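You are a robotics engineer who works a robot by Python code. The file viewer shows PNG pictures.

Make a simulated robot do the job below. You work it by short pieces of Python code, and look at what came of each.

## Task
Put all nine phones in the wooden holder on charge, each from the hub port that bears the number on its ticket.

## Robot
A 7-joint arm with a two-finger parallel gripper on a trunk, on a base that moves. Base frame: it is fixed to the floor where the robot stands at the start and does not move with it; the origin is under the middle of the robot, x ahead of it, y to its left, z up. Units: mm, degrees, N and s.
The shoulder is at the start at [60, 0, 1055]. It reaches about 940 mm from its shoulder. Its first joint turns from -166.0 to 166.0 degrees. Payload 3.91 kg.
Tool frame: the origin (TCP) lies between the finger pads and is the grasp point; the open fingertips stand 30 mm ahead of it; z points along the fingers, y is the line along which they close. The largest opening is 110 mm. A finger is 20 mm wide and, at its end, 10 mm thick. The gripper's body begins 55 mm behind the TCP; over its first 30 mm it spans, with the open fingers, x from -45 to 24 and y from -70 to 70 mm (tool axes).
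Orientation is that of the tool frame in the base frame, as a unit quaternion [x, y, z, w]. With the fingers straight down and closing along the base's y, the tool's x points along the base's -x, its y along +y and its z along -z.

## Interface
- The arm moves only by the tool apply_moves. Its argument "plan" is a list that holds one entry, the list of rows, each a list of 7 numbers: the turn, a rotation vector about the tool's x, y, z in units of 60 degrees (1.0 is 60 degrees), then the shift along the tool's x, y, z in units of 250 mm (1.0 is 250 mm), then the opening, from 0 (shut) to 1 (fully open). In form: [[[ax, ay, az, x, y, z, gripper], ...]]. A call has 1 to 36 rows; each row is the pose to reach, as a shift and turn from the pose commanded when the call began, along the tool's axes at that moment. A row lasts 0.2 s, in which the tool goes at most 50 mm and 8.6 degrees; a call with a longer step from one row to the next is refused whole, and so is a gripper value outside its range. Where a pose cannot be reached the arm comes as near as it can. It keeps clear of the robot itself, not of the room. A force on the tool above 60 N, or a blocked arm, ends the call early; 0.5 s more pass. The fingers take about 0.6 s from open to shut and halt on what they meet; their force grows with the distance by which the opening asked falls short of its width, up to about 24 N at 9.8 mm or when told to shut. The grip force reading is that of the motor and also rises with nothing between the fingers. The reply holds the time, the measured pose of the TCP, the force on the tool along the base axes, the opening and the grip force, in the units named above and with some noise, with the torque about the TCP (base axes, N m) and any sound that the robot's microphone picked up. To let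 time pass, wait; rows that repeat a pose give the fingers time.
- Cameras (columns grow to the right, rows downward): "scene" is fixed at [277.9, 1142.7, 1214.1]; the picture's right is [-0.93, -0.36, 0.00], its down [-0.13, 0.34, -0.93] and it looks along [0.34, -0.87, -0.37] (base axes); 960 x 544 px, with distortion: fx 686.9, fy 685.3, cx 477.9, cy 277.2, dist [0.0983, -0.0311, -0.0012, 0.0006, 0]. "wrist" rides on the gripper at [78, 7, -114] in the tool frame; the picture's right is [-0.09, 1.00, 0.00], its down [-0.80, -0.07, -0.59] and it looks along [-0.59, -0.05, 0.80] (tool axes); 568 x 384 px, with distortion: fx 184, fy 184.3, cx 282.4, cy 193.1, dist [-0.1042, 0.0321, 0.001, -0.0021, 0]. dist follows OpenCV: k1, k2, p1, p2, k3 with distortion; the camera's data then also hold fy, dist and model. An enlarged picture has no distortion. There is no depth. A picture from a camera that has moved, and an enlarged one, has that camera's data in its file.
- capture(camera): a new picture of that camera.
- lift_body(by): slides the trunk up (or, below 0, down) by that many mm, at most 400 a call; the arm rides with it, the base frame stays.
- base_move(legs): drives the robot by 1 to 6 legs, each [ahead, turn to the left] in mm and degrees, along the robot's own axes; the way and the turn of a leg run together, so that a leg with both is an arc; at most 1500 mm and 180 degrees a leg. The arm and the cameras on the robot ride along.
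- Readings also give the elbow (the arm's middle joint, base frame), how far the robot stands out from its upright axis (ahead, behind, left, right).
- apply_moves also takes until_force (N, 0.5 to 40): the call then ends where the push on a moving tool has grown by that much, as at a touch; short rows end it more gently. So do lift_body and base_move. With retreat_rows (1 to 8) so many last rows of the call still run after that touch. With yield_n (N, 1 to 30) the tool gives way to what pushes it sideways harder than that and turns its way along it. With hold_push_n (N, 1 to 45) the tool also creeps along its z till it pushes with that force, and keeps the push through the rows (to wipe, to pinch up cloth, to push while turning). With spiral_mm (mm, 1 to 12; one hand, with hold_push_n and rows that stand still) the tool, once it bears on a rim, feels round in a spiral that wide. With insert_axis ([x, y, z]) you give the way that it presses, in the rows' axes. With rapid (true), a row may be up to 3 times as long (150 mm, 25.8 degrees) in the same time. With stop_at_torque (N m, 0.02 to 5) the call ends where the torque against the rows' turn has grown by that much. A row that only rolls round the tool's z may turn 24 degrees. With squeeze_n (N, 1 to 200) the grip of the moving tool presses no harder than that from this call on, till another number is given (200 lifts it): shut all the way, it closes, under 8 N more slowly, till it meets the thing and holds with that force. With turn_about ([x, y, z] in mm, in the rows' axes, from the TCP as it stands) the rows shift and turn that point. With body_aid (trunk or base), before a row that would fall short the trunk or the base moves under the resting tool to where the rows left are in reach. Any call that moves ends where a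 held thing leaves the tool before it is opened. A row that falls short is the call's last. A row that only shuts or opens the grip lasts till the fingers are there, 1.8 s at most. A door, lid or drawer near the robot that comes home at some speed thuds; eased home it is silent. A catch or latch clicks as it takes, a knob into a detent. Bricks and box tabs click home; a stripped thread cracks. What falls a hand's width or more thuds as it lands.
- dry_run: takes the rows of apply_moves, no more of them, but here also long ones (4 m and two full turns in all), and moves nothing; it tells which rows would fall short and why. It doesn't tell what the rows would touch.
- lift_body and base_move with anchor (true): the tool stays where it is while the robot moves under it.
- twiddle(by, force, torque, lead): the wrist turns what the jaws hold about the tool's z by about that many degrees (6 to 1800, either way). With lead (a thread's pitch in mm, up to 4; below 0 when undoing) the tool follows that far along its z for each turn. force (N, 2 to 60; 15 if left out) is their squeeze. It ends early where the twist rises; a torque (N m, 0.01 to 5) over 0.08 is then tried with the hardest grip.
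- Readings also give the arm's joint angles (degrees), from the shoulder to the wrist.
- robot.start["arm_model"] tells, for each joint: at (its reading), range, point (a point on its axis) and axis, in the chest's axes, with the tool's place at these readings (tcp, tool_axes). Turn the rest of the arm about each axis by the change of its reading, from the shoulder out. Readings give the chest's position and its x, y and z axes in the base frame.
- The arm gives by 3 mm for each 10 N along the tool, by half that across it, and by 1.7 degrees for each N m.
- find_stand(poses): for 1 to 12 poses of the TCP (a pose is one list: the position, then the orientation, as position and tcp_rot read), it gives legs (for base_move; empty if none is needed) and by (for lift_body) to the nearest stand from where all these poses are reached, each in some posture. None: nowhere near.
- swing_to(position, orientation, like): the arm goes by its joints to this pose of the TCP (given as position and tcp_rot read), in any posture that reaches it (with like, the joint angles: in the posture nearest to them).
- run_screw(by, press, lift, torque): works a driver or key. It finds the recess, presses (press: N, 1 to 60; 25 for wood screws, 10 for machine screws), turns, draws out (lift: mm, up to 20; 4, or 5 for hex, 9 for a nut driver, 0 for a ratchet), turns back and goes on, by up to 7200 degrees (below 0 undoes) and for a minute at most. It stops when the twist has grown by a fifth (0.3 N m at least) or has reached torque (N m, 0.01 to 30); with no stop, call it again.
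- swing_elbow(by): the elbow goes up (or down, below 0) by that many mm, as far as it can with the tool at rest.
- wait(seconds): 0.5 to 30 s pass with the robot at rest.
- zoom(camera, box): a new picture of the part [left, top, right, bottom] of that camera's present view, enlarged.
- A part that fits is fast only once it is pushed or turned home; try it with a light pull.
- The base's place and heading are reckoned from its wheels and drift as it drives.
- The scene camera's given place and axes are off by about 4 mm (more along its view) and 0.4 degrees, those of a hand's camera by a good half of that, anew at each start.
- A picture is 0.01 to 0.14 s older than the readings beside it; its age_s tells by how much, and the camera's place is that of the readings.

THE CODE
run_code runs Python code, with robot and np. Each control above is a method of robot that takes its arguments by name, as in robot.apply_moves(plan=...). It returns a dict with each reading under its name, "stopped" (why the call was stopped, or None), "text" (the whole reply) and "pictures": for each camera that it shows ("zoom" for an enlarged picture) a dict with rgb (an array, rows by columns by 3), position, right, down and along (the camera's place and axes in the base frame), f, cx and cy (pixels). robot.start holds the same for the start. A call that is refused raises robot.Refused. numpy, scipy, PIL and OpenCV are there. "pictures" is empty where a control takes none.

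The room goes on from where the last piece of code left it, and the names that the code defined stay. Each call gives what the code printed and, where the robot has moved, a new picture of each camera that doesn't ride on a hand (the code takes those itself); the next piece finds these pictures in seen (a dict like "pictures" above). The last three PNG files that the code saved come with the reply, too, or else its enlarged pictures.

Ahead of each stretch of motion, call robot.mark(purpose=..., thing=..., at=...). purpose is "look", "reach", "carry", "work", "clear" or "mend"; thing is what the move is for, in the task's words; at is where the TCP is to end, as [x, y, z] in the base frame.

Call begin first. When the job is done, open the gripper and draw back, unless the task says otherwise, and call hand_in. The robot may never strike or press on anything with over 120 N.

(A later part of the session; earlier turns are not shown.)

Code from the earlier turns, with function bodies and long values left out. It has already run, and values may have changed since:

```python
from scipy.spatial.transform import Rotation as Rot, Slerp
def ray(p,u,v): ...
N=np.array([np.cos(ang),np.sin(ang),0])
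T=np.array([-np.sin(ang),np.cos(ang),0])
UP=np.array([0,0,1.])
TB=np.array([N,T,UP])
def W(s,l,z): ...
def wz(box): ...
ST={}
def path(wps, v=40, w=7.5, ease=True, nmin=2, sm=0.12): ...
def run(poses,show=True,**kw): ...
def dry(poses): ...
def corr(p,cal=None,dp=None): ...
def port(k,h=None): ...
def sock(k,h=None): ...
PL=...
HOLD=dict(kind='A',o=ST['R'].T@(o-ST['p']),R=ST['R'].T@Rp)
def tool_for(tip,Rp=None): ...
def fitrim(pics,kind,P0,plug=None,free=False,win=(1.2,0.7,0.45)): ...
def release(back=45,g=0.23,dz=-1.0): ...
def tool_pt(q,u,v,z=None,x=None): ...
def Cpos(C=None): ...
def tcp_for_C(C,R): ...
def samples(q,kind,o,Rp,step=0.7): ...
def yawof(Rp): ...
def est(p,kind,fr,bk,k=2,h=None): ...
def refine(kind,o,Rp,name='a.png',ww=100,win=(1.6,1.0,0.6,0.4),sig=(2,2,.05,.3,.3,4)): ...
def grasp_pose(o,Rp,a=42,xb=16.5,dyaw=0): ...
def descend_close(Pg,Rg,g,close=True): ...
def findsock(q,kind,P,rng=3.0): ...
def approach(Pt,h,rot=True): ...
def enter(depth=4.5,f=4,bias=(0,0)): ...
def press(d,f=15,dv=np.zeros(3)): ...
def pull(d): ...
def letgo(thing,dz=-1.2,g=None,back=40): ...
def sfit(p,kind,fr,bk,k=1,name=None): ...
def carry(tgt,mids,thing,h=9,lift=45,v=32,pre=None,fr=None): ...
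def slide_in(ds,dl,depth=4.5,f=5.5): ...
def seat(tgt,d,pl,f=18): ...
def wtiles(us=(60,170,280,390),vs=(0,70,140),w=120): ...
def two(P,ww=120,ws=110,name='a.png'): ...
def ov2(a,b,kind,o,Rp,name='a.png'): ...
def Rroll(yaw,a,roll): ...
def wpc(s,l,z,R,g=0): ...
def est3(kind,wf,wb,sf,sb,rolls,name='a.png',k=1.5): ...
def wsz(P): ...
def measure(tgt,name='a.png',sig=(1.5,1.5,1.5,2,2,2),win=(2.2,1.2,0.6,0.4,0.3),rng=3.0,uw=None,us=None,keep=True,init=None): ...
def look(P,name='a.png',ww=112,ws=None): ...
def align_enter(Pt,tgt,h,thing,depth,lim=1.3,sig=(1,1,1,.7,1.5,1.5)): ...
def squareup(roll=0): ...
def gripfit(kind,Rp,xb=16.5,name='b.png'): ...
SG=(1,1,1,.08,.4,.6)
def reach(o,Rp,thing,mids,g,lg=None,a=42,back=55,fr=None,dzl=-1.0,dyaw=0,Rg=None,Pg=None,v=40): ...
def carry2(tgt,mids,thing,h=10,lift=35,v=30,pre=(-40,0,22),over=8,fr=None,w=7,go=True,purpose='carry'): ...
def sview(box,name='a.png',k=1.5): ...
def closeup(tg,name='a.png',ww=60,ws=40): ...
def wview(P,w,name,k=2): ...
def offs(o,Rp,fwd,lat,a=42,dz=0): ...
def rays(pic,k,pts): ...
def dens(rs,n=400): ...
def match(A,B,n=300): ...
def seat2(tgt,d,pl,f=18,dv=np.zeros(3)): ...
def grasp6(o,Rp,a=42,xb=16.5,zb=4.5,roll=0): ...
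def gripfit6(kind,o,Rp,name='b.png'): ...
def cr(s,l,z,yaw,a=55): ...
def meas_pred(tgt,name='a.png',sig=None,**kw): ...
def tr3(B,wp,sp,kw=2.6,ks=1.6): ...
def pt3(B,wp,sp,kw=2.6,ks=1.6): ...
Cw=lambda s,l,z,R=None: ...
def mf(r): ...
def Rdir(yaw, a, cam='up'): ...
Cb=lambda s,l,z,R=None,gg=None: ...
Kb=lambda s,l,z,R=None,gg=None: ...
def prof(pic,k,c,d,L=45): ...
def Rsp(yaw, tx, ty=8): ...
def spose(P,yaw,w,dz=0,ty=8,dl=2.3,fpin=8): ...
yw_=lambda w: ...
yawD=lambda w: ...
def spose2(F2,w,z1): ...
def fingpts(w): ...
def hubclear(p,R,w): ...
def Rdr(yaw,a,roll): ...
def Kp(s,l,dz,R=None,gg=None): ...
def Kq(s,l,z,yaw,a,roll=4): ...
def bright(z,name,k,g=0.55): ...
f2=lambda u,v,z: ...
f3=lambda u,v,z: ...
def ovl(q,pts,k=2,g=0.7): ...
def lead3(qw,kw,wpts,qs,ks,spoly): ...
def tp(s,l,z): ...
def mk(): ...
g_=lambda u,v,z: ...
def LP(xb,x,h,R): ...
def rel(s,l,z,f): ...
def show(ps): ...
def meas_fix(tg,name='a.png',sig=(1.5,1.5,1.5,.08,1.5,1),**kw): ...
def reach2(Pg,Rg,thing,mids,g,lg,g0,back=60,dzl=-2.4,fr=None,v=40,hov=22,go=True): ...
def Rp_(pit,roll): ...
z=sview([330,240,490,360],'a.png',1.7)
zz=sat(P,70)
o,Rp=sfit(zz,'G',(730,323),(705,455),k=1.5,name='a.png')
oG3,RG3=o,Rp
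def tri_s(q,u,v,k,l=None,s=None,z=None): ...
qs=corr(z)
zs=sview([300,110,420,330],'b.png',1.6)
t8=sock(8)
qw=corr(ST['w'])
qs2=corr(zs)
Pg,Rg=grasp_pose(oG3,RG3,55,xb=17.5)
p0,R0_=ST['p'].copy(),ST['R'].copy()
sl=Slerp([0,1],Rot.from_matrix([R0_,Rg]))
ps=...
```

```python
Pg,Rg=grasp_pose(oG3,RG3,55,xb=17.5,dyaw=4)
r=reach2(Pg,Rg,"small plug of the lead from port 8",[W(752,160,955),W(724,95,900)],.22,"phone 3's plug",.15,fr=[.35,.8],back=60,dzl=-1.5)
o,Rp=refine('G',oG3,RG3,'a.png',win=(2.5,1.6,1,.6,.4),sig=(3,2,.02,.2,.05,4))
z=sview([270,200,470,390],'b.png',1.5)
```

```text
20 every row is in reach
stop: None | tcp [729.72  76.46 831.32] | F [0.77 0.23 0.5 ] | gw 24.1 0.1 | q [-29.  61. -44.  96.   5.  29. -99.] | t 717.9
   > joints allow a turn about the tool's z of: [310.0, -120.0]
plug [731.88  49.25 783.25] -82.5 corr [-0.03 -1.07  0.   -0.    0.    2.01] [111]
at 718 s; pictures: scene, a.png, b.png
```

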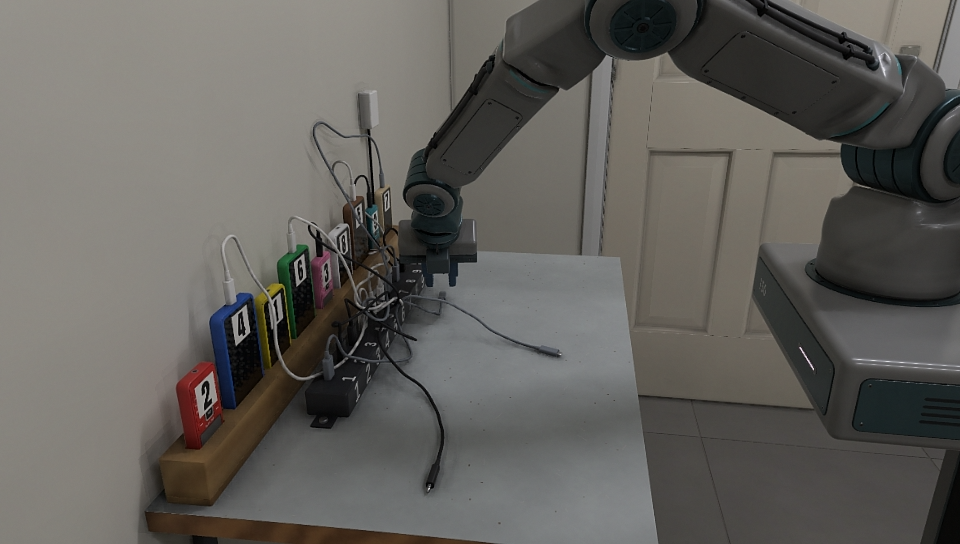

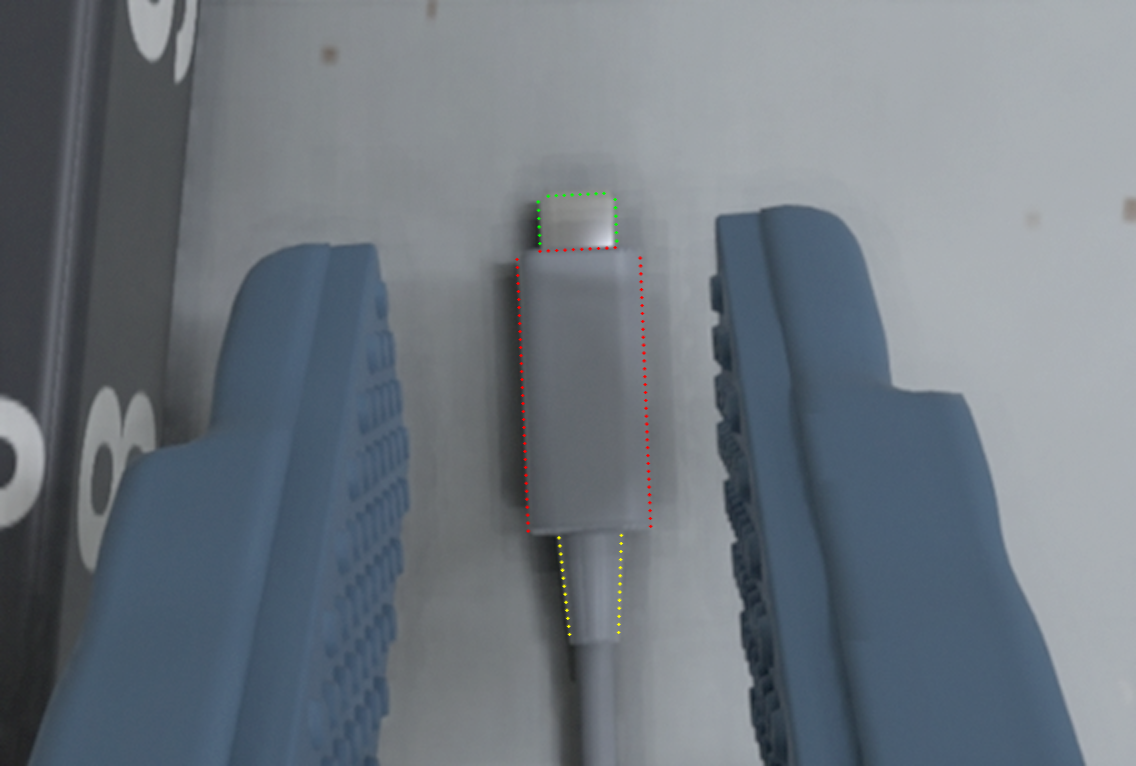

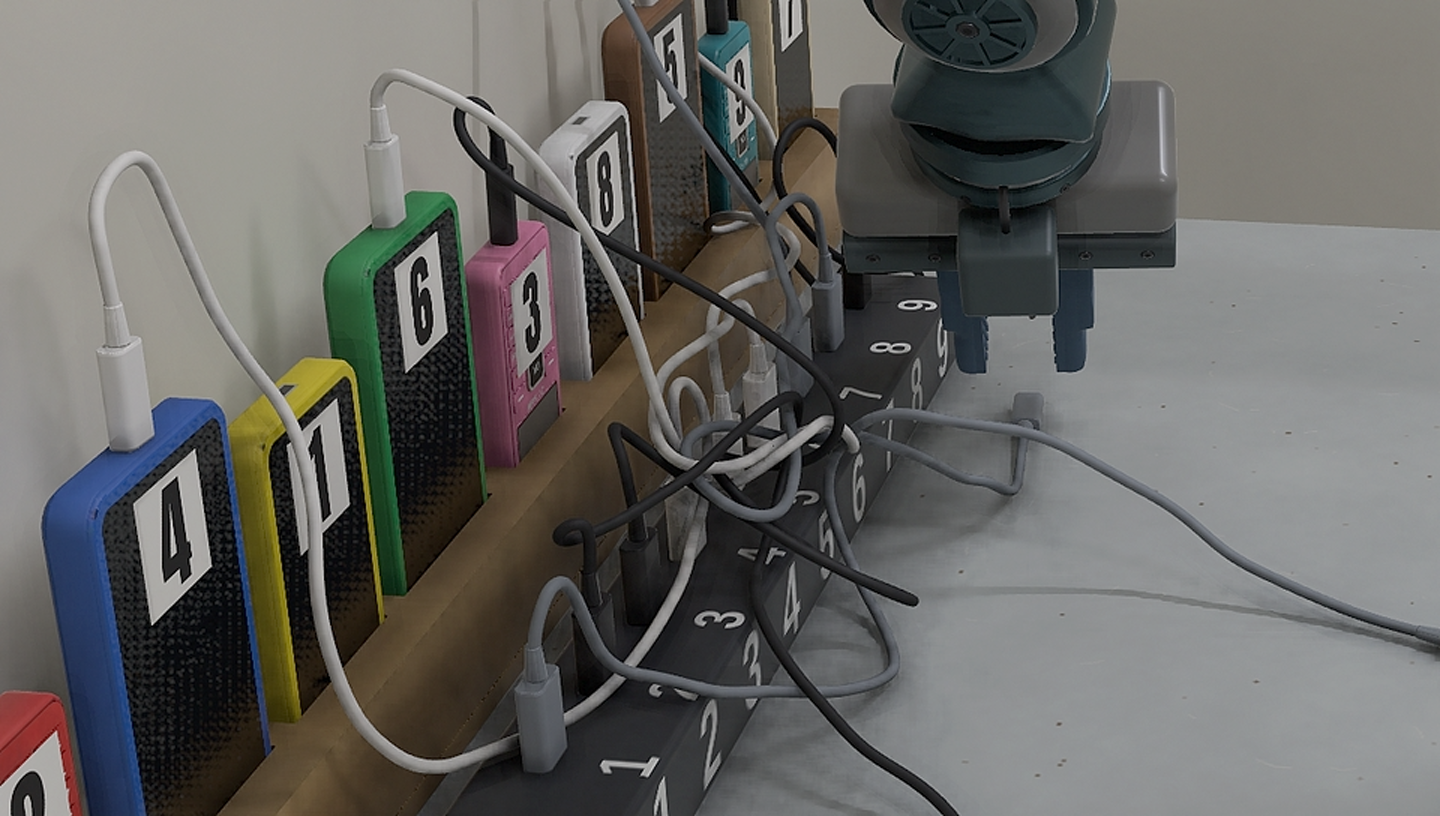

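```python
Pg,Rg=grasp_pose(o,Rp,55,xb=17.8,dyaw=1.5)
ok=descend_close(Pg,Rg,.22); print(ok)
if ok: gripfit('G',Rp,xb=17.8)
```

```text
stop: None | tcp [727.38  75.66 810.45] | F [-0.04  0.73  0.1 ] | gw 24.1 0.0 | q [-28.  63. -43.  96.   6.  27. -98.] | t 719.8
   > joints allow a turn about the tool's z of: [310.0, -120.0]
C [728.03  66.6  780.15]
stop: None | tcp [727.45  75.69 810.35] | F [ 0.29 -0.07 -0.4 ] | gw 10.1 23.9 | q [-28.  63. -43.  96.   6.  27. -98.] | t 720.5
   > mean force: [-0.21, 0.12, 0.21]
   > joints allow a turn about the tool's z of: [310.0, -120.0]
True
grip corr [ 0.25  0.23  0.    0.    0.   -0.65] [62]
[ 6.9   0.55 37.35]
at 721 s; pictures: scene, b.png
```

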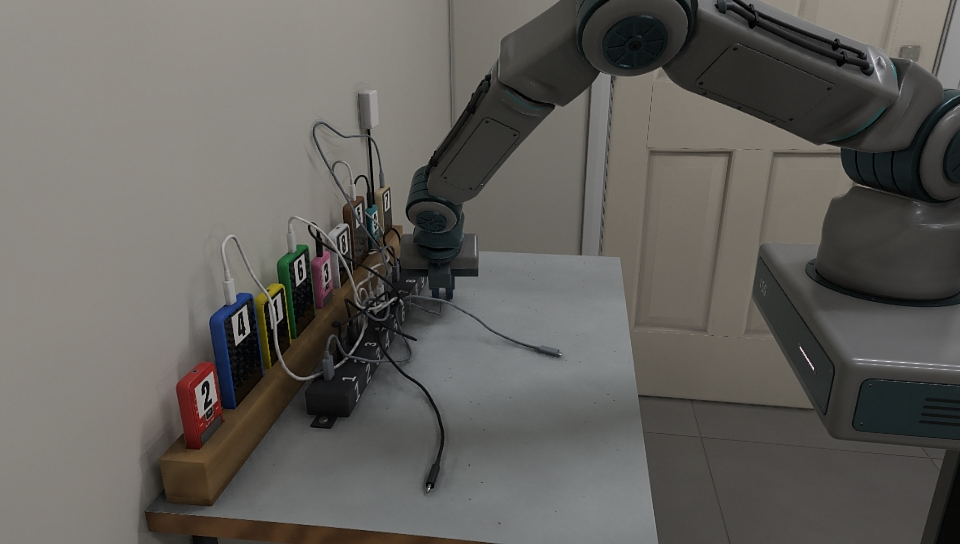

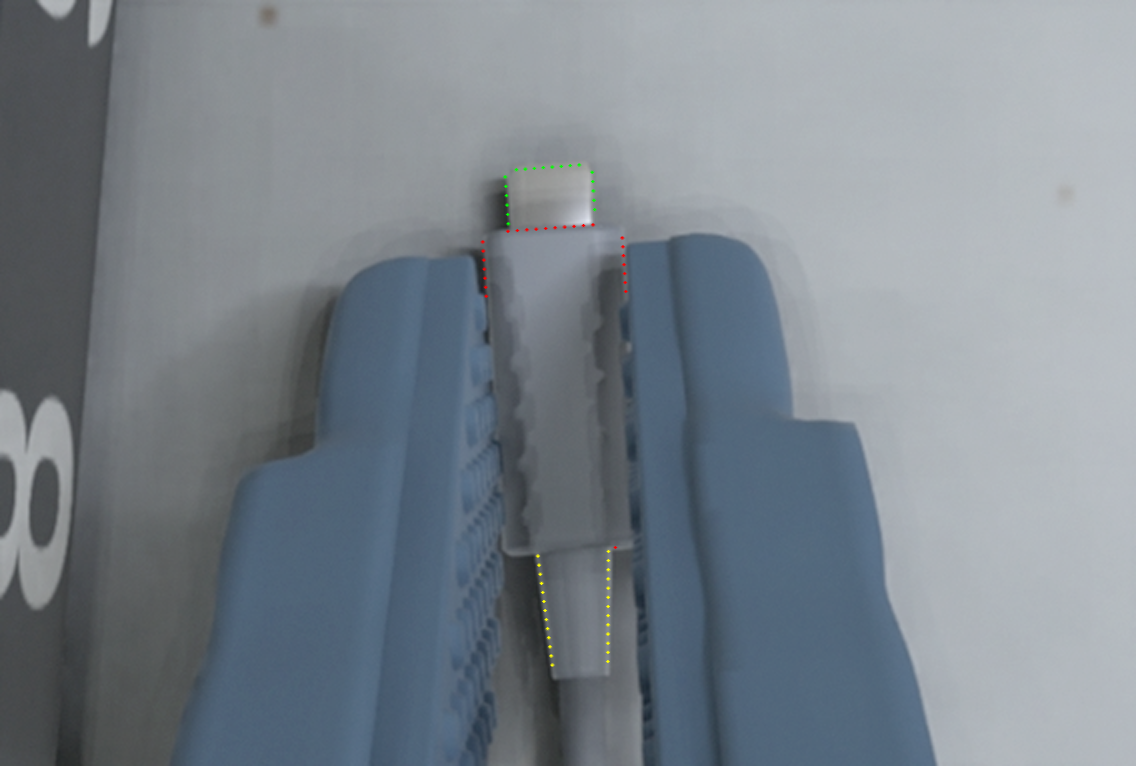

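```python
Pi,Ri=tool_for(t8+10*UP); print(TB@Pi); p0,R0_=ST['p'].copy(),ST['R'].copy(); sl=Slerp([0,1],Rot.from_matrix([R0_,Ri]))
def preview(ps,E):
    for p,R,g in ps:
        r_=p+R@(HOLD['o']-35*HOLD['R'][:,0]); t_=p+R@(HOLD['o']+HOLD['R'][:,0]*PL[HOLD['kind']]['ml']); v=E-r_
        f=lambda x,y,zz_: np.round(TB@(p+R@np.array([x,y,zz_])))
        print('tip',np.round(TB@t_),'rel',np.round(TB@r_),'dist',round(np.linalg.norm(v)),'tool dir',np.round(R.T@v/np.linalg.norm(v),2),'palmR',f(-24,-66,-55),f(24,-66,-55),'palmL',f(24,66,-55),'blk',f(-45,0,-55),'cam',f(78,7,-114))
ps=path([(p0+40*UP-4*N+4*T,R0_,0),(W(725,105,900),sl(.4).as_matrix(),0),(W(755,150,940),sl(.85).as_matrix(),0),(W(795,166,955),Ri,0),(Pi+8*UP-8*N+40*T,Ri,0)],v=30,w=7)
preview(ps,W(762,205,848)); d=dry(ps)
```

```text
[844.05 123.69 953.3 ]
tip [731.  45. 795.] rel [725.  85. 795.] dist 137 tool dir [-0.46 -0.41 -0.79] palmR [783. 138. 853.] [790.  99. 881.] palmL [659.  78. 880.] blk [716. 144. 841.] cam [719.  77. 960.]
tip [729.  48. 814.] rel [724.  88. 814.] dist 128 tool dir [-0.57 -0.43 -0.7 ] palmR [782. 139. 874.] [787.  99. 901.] palmL [657.  81. 899.] blk [715. 147. 861.] cam [715.  78. 979.]
tip [728.  52. 827.] rel [724.  92. 829.] dist 121 tool dir [-0.7  -0.41 -0.59] palmR [783. 138. 893.] [785.  97. 919.] palmL [654.  85. 910.] blk [716. 149. 878.] cam [709.  75. 993.]
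tip [728.  57. 833.] rel [727.  97. 837.] dist 114 tool dir [-0.8  -0.34 -0.49] palmR [784. 134. 908.] [782.  92. 930.] palmL [651.  90. 914.] blk [719. 152. 890.] cam [700.  71. 998.]
tip [728.  62. 837.] rel [729. 102. 845.] dist 108 tool dir [-0.89 -0.24 -0.38] palmR [784. 130. 921.] [778.  86. 940.] palmL [648.  95. 916.] blk [722. 153. 901.] cam [ 691.   67. 1002.]
tip [728.  68. 842.] rel [732. 106. 853.] dist 103 tool dir [-0.96 -0.13 -0.25] palmR [784. 125. 934.] [773.  81. 950.] palmL [646. 100. 919.] blk [725. 154. 912.] cam [ 681.   64. 1004.]
tip [729.  73. 848.] rel [734. 111. 861.] dist 99 tool dir [-0.99 -0.   -0.12] palmR [782. 120. 946.] [768.  76. 958.] palmL [645. 107. 921.] blk [727. 155. 923.] cam [ 671.   61. 1005.]
tip [730.  79. 853.] rel [737. 115. 870.] dist 96 tool dir [-0.99  0.14  0.03] palmR [780. 115. 958.] [761.  71. 965.] palmL [643. 113. 924.] blk [729. 155. 934.] cam [ 662.   61. 1006.]
tip [731.  85. 859.] rel [739. 119. 878.] dist 94 tool dir [-0.95  0.28  0.17] palmR [777. 110. 968.] [755.  67. 972.] palmL [643. 120. 926.] blk [730. 155. 944.] cam [ 652.   61. 1005.]
tip [734.  91. 864.] rel [743. 123. 886.] dist 92 tool dir [-0.86  0.42  0.3 ] palmR [774. 105. 977.] [749.  64. 976.] palmL [644. 128. 928.] blk [732. 155. 954.] cam [ 644.   63. 1004.]
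tip [738.  99. 868.] rel [748. 128. 893.] dist 90 tool dir [-0.72  0.56  0.41] palmR [772. 102. 985.] [745.  63. 979.] palmL [648. 137. 930.] blk [735. 156. 962.] cam [ 638.   68. 1000.]
tip [743. 106. 872.] rel [754. 133. 900.] dist 89 tool dir [-0.55  0.68  0.49] palmR [770.  99. 991.] [740.  62. 981.] palmL [652. 147. 932.] blk [738. 157. 970.] cam [633.  73. 996.]
tip [748. 113. 877.] rel [759. 137. 907.] dist 90 tool dir [-0.35  0.76  0.55] palmR [767.  96. 996.] [735.  63. 982.] palmL [656. 157. 934.] blk [741. 158. 978.] cam [629.  81. 991.]
tip [754. 121. 882.] rel [764. 142. 914.] dist 92 tool dir [-0.14  0.8   0.59] palmR [ 763.   94. 1000.] [731.  64. 982.] palmL [661. 167. 936.] blk [743. 159. 985.] cam [625.  89. 986.]
tip [759. 128. 887.] rel [769. 146. 922.] dist 95 tool dir [0.07 0.8  0.59] palmR [ 759.   92. 1003.] [726.  66. 981.] palmL [667. 177. 939.] blk [744. 159. 992.] cam [623.  98. 981.]
tip [765. 135. 892.] rel [773. 150. 929.] dist 98 tool dir [0.27 0.77 0.58] palmR [ 755.   92. 1006.] [722.  69. 979.] palmL [673. 186. 942.] blk [746. 160. 998.] cam [621. 109. 976.]
tip [770. 142. 898.] rel [778. 153. 936.] dist 103 tool dir [0.44 0.71 0.54] palmR [ 751.   92. 1007.] [717.  74. 977.] palmL [679. 196. 946.] blk [ 746.  161. 1004.] cam [620. 121. 971.]
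tip [779. 148. 904.] rel [785. 157. 943.] dist 109 tool dir [0.61 0.63 0.47] palmR [ 749.   93. 1008.] [717.  79. 975.] palmL [689. 206. 950.] blk [ 750.  162. 1010.] cam [623. 133. 966.]
tip [792. 155. 910.] rel [796. 160. 950.] dist 117 tool dir [0.77 0.53 0.36] palmR [ 752.   94. 1008.] [721.  86. 972.] palmL [704. 216. 956.] blk [ 757.  163. 1015.] cam [632. 147. 962.]
tip [809. 161. 917.] rel [811. 163. 957.] dist 127 tool dir [0.89 0.41 0.23] palmR [ 759.   97. 1008.] [730.  93. 970.] palmL [722. 225. 961.] blk [ 768.  165. 1020.] cam [646. 161. 959.]
tip [830. 164. 923.] rel [830. 165. 963.] dist 140 tool dir [0.95 0.31 0.08] palmR [ 774.   99. 1009.] [746.  98. 970.] palmL [744. 230. 967.] blk [ 785.  166. 1024.] cam [665. 170. 959.]
tip [851. 165. 927.] rel [851. 165. 967.] dist 155 tool dir [ 0.96  0.26 -0.03] palmR [ 793.   99. 1011.] [766.  99. 972.] palmL [766. 231. 971.] blk [ 806.  165. 1028.] cam [687. 172. 961.]
tip [863. 164. 929.] rel [863. 164. 969.] dist 163 tool dir [ 0.96  0.25 -0.08] palmR [ 804.   98. 1013.] [777.  98. 974.] palmL [778. 230. 973.] blk [ 817.  164. 1030.] cam [698. 171. 963.]
every row is in reach
at 721 s; pictures: scene
```

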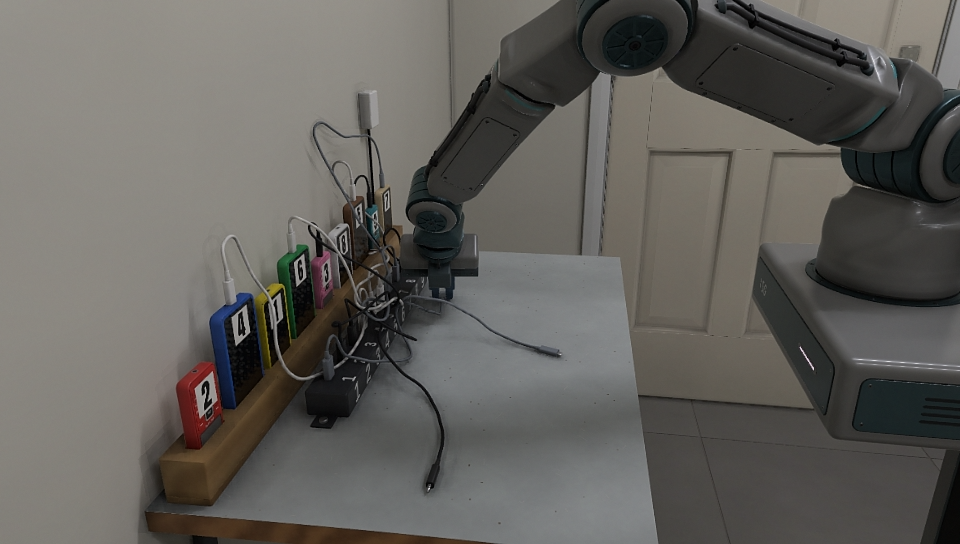

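```python
ps=path([(p0+35*UP-6*N+2*T,R0_,0),(W(706,80,880),sl(.45).as_matrix(),0),(W(722,108,915),sl(.95).as_matrix(),0),(W(775,158,948),Ri,0),(W(812,164,957),Ri,0)],v=30,w=7.5)
preview(ps,W(762,205,848)); d=dry(ps)
```

```text
tip [730.  44. 795.] rel [724.  84. 795.] dist 137 tool dir [-0.46 -0.41 -0.79] palmR [783. 137. 853.] [789.  98. 881.] palmL [658.  78. 881.] blk [715. 144. 841.] cam [718.  77. 960.]
tip [726.  46. 811.] rel [722.  86. 812.] dist 131 tool dir [-0.57 -0.43 -0.7 ] palmR [780. 136. 873.] [785.  96. 900.] palmL [654.  79. 896.] blk [713. 145. 859.] cam [712.  75. 977.]
tip [723.  48. 821.] rel [720.  88. 824.] dist 127 tool dir [-0.69 -0.41 -0.6 ] palmR [779. 131. 890.] [780.  90. 915.] palmL [648.  81. 904.] blk [713. 145. 874.] cam [702.  69. 987.]
tip [721.  50. 824.] rel [721.  90. 830.] dist 124 tool dir [-0.79 -0.34 -0.51] palmR [778. 124. 902.] [774.  81. 924.] palmL [643.  83. 904.] blk [714. 143. 883.] cam [690.  60. 989.]
tip [719.  53. 826.] rel [722.  92. 835.] dist 121 tool dir [-0.88 -0.25 -0.41] palmR [775. 115. 914.] [767.  71. 931.] palmL [639.  85. 904.] blk [715. 141. 892.] cam [677.  53. 989.]
tip [717.  55. 829.] rel [722.  93. 841.] dist 119 tool dir [-0.94 -0.15 -0.3 ] palmR [772. 107. 925.] [759.  62. 938.] palmL [634.  88. 904.] blk [715. 139. 902.] cam [665.  47. 989.]
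tip [716.  58. 832.] rel [723.  94. 848.] dist 117 tool dir [-0.98 -0.03 -0.19] palmR [767.  98. 935.] [750.  54. 944.] palmL [631.  92. 904.] blk [715. 136. 911.] cam [652.  42. 987.]
tip [715.  61. 836.] rel [723.  95. 854.] dist 117 tool dir [-0.99  0.09 -0.07] palmR [762.  88. 944.] [741.  45. 949.] palmL [627.  96. 904.] blk [714. 132. 920.] cam [639.  38. 984.]
tip [714.  63. 839.] rel [724.  96. 861.] dist 116 tool dir [-0.97  0.22  0.04] palmR [755.  79. 952.] [731.  38. 952.] palmL [625. 100. 904.] blk [713. 129. 929.] cam [627.  36. 980.]
tip [715.  67. 843.] rel [726.  97. 868.] dist 115 tool dir [-0.92  0.35  0.15] palmR [750.  71. 959.] [722.  32. 954.] palmL [625. 106. 905.] blk [713. 126. 937.] cam [616.  37. 975.]
tip [718.  73. 846.] rel [729. 100. 874.] dist 114 tool dir [-0.84  0.49  0.25] palmR [745.  65. 965.] [715.  29. 955.] palmL [627. 114. 906.] blk [713. 124. 945.] cam [608.  40. 970.]
tip [722.  78. 850.] rel [733. 102. 881.] dist 112 tool dir [-0.72  0.61  0.33] palmR [739.  60. 969.] [708.  27. 955.] palmL [630. 122. 907.] blk [714. 122. 952.] cam [602.  45. 964.]
tip [726.  83. 855.] rel [736. 104. 888.] dist 112 tool dir [-0.57  0.72  0.4 ] palmR [733.  55. 973.] [701.  26. 953.] palmL [633. 130. 908.] blk [714. 120. 959.] cam [596.  52. 957.]
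tip [729.  89. 859.] rel [739. 106. 894.] dist 112 tool dir [-0.4   0.8   0.45] palmR [727.  51. 975.] [694.  26. 951.] palmL [638. 138. 911.] blk [714. 118. 965.] cam [591.  60. 950.]
tip [734.  94. 864.] rel [742. 107. 901.] dist 113 tool dir [-0.23  0.85  0.48] palmR [720.  48. 976.] [687.  27. 948.] palmL [642. 146. 913.] blk [713. 116. 970.] cam [587.  69. 944.]
tip [738.  98. 869.] rel [745. 108. 907.] dist 115 tool dir [-0.05  0.87  0.5 ] palmR [713.  46. 976.] [680.  30. 945.] palmL [647. 154. 916.] blk [711. 115. 975.] cam [585.  80. 937.]
tip [742. 103. 875.] rel [747. 109. 914.] dist 117 tool dir [0.13 0.86 0.49] palmR [706.  44. 975.] [674.  34. 941.] palmL [653. 162. 920.] blk [709. 113. 980.] cam [584.  92. 931.]
tip [749. 110. 882.] rel [752. 114. 921.] dist 118 tool dir [0.32 0.82 0.47] palmR [704.  48. 976.] [674.  41. 939.] palmL [662. 172. 926.] blk [711. 116. 985.] cam [588. 106. 928.]
tip [763. 123. 892.] rel [765. 125. 932.] dist 116 tool dir [0.54 0.73 0.42] palmR [712.  59. 981.] [683.  55. 943.] palmL [677. 187. 936.] blk [722. 126. 994.] cam [600. 124. 932.]
tip [783. 141. 904.] rel [784. 142. 944.] dist 117 tool dir [0.75 0.57 0.33] palmR [728.  76. 991.] [700.  74. 952.] palmL [697. 206. 948.] blk [ 739.  143. 1005.] cam [619. 145. 941.]
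tip [806. 155. 915.] rel [806. 155. 955.] dist 126 tool dir [0.89 0.41 0.2 ] palmR [748.  89. 999.] [720.  89. 960.] palmL [720. 221. 958.] blk [ 760.  156. 1016.] cam [641. 162. 949.]
tip [827. 162. 922.] rel [827. 162. 962.] dist 138 tool dir [0.95 0.31 0.08] palmR [ 769.   97. 1006.] [742.  97. 967.] palmL [742. 229. 966.] blk [ 782.  163. 1023.] cam [663. 170. 956.]
tip [839. 164. 925.] rel [839. 164. 965.] dist 146 tool dir [0.96 0.28 0.03] palmR [ 780.   99. 1009.] [753.  98. 969.] palmL [754. 230. 968.] blk [ 793.  165. 1025.] cam [674. 172. 959.]
every row is in reach
at 721 s; pictures: scene
```

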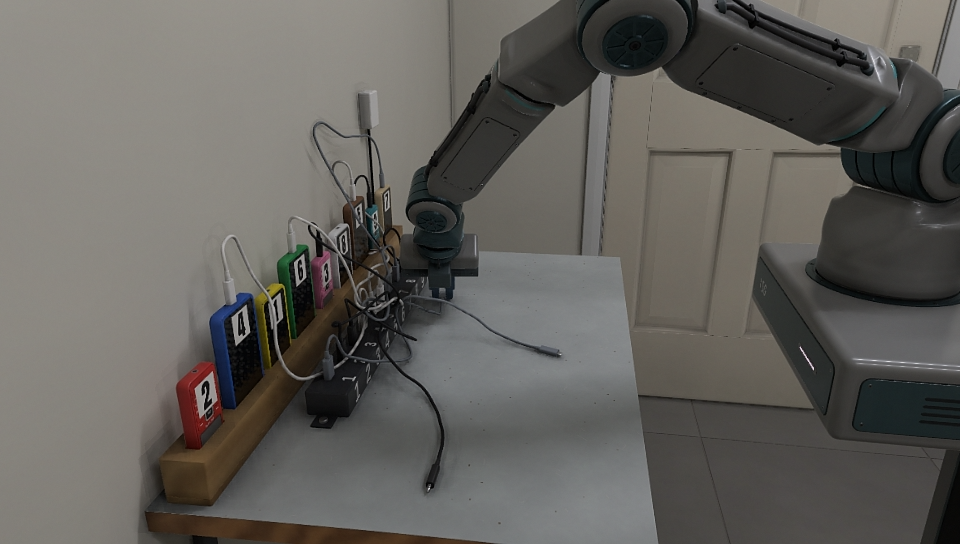

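```python
ps=path([(p0+35*UP-6*N+2*T,R0_,0),(W(706,80,880),sl(.45).as_matrix(),0),(W(722,108,915),sl(.95).as_matrix(),0),(W(765,152,945),Ri,0),(W(790,163,954),Ri,0)],v=30,w=7.5)
robot.mark(purpose='carry',thing="phone 8's plug",at=(Pi-10*UP).tolist())
r=run(ps)
z=sview([270,180,470,370],'a.png',1.5)
bright(ST['w'],'b.png',2,0.8)
```

```text
stop: None | tcp [791.66 162.54 952.79] | F [ 0.24  0.15 -0.4 ] | gw 10.1 23.9 | q [ 50.  54.  61. 115.  38. -38. -74.] | t 725.5
   > joints allow a turn about the tool's z of: [310.0, -300.0]
at 725 s; pictures: scene, a.png, b.png
```

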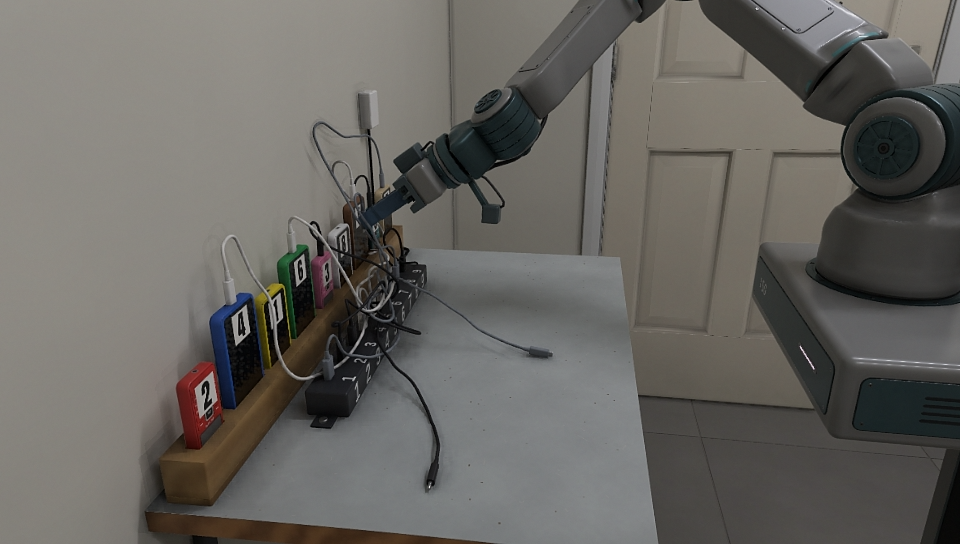

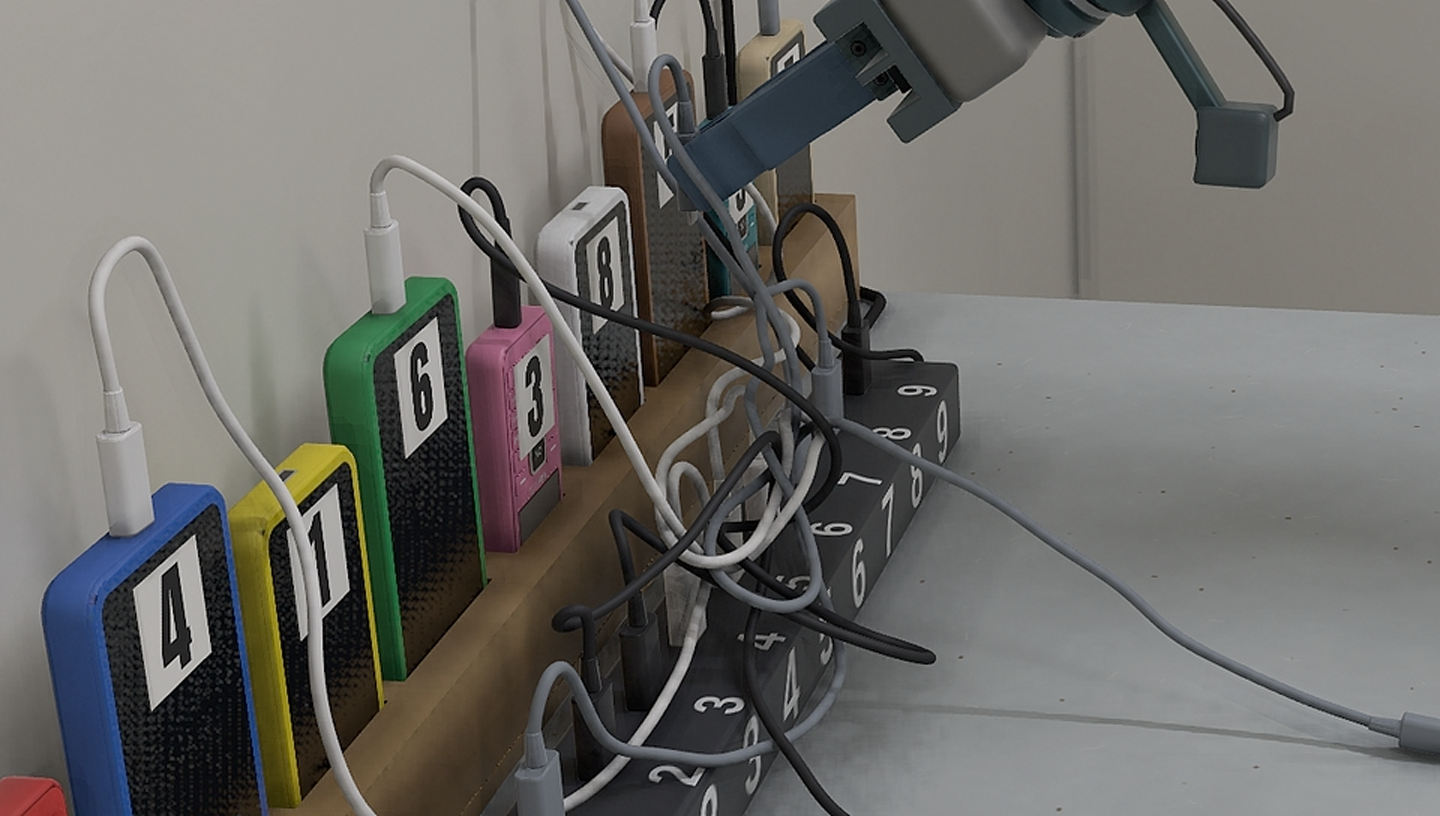

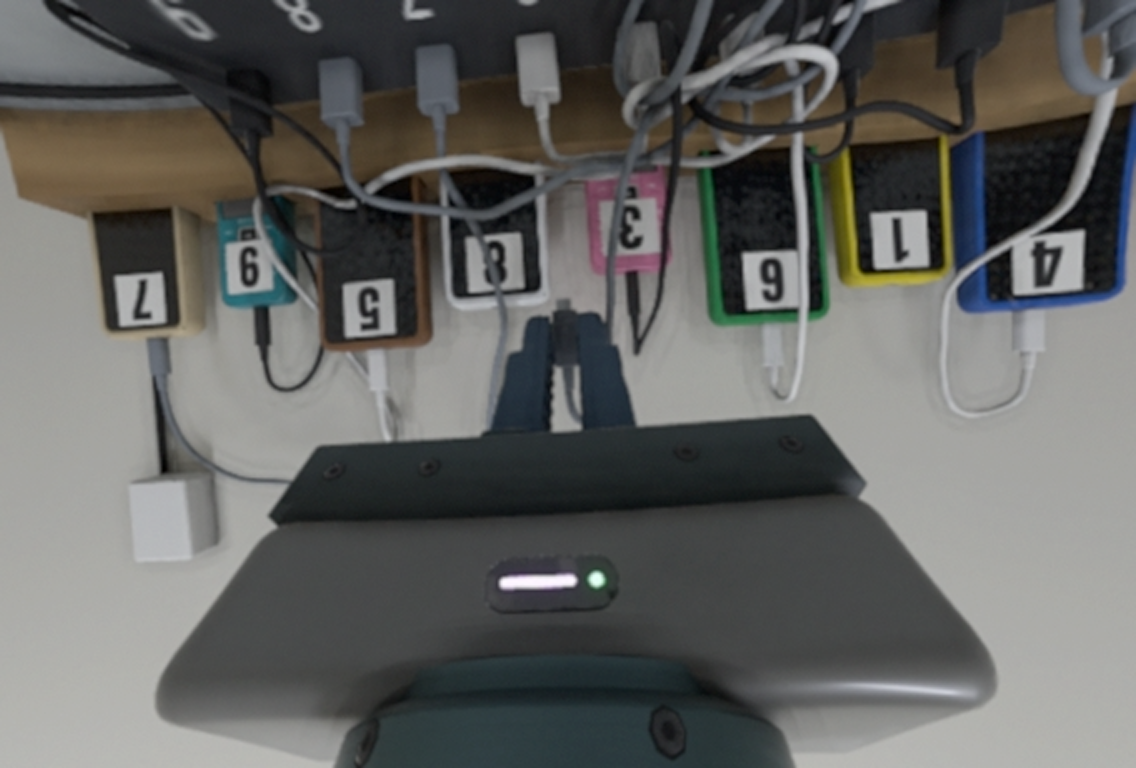

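```python
ps=path([(Pi+5*UP-6*N+38*T,Ri,0),(Pi+3*UP+0*N+20*T,Ri,0),(Pi,Ri,0)],v=6,w=7)
r=run(ps,until_force=2.5)
print(TB@(ST['p']-Pi))
z=sview([270,180,470,370],'a.png',1.5)
look(t8+12*UP,'b.png',ww=140)
```

```text
stop: None | tcp [845.21 124.42 953.76] | F [-0.64  0.77 -0.1 ] | gw 10.1 23.6 | q [ 47.  56.  56. 103.  43. -28. -80.] | t 729.4
   > joints allow a turn about the tool's z of: [320.0, -300.0]
[1.16 0.73 0.45]
at 730 s; pictures: scene, a.png, b.png
```

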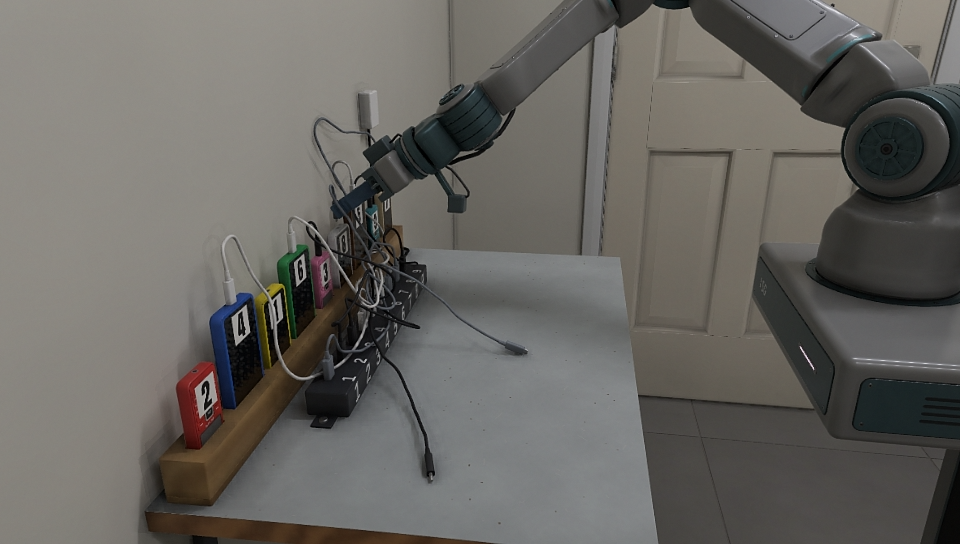

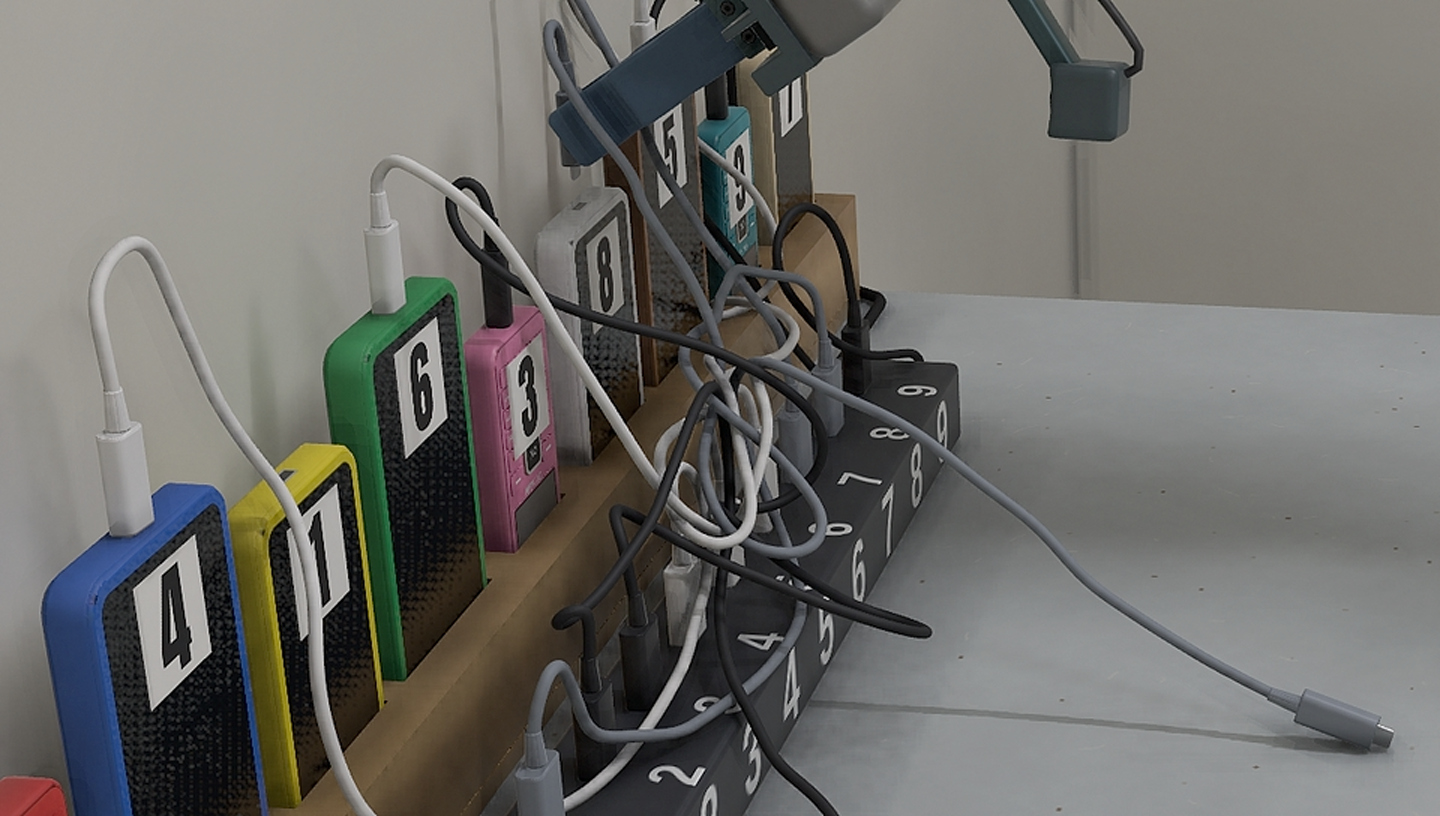

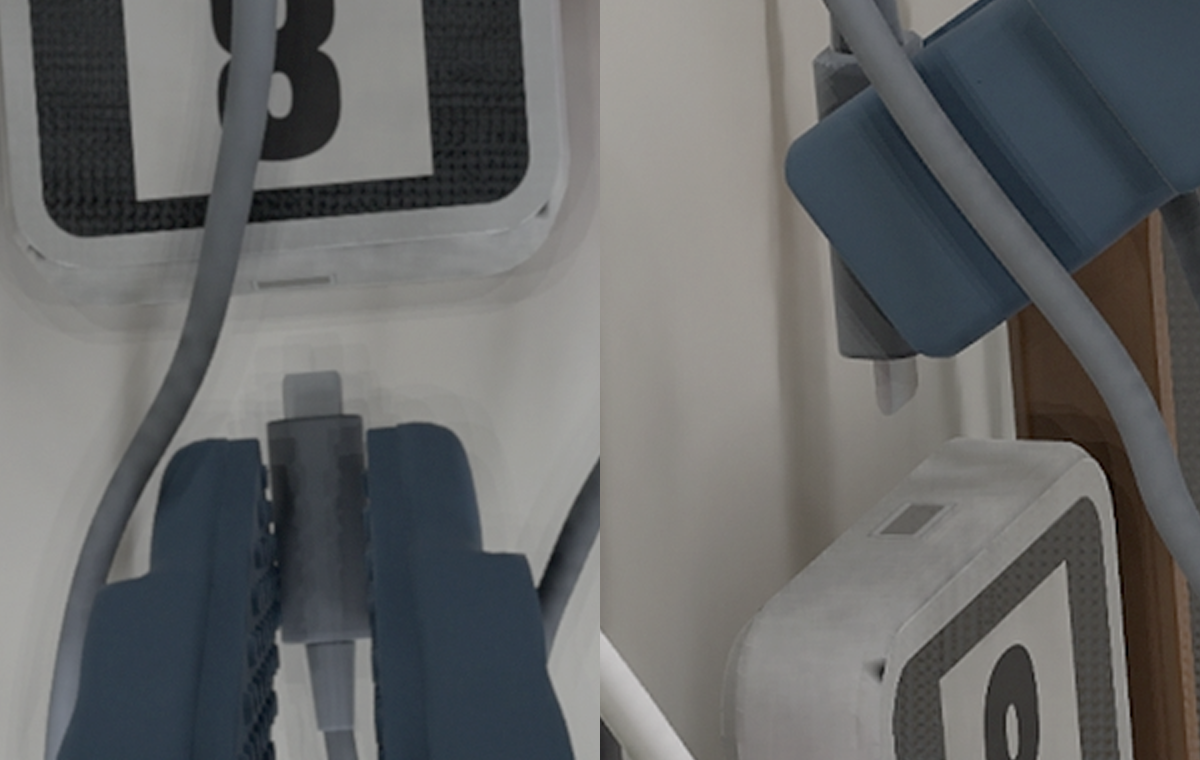

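```python
Pt=measure(t8,'a.png',sig=(1.5,1.5,1.5,.08,1.5,1))
```

```text
fit [ 0.02 -0.37  1.22 -0.01 -0.26  0.23] [65, 80] | sock [870.69 123.81 911.09] shift [ 0.04 -0.07  0.1 ] cam [ 0.07 -0.06  0.26] scores 19 28
tip-socket [-0.11  1.3  10.55] ang [ 0.2   0.37 -0.05]
at 730 s; pictures: a.png
```

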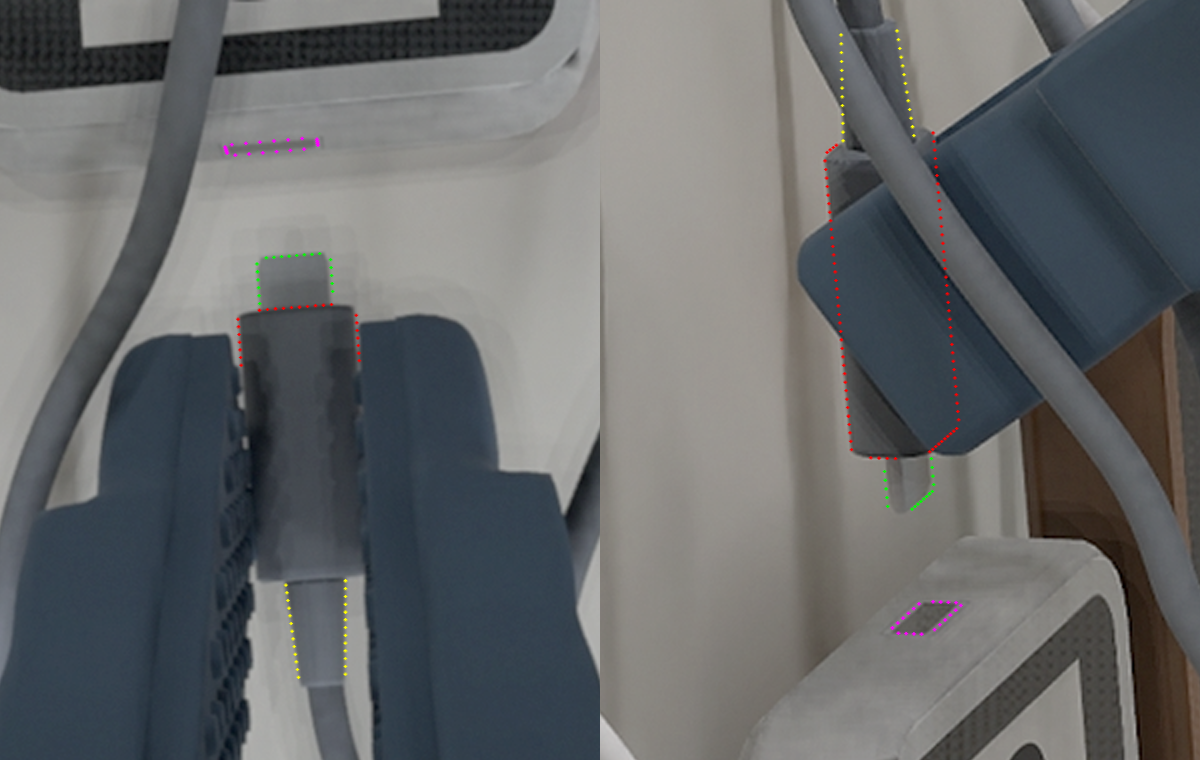

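```python
Pt=align_enter(Pt,t8,5,"phone 8's plug",4.0,sig=SG)
```

```text
stop: None | tcp [844.78 123.15 946.58] | F [ 0.52 -0.84 -0.1 ] | gw 10.1 23.5 | q [ 48.  57.  56. 104.  40. -29. -79.] | t 731.2
   > joints allow a turn about the tool's z of: [310.0, -300.0]
fit [-0.07  0.23  0.25 -0.    0.09  0.01] [65, 75] | sock [870.9  123.38 910.9 ] shift [ 0.25 -0.5  -0.09] cam [ 0.23 -0.25  1.01] scores 10 23
tip-socket [-0.53 -0.24  4.63] ang [-0.39 -0.28  0.06]
stop: stopped in row 10: the force on the tool changed by as much as was asked; the commanded pose now lies on the row's line, as far along as the tool got | tcp [844.86 123.91 942.18] | F [ 0.07 -1.04  1.3 ] | gw 10.1 23.8 | q [ 47.  58.  56. 103.  39. -30. -78.] | t 734.1
   > joints allow a turn about the tool's z of: [310.0, -300.0]
   > stopped in row 10: the force on the tool changed by as much as was asked; the commanded pose now lies on the row's line, as far along as the tool got
moved [ 0.08  0.76 -4.4 ] h was 4.6295310058757195
at 734 s; pictures: scene, a.png, b.png
```

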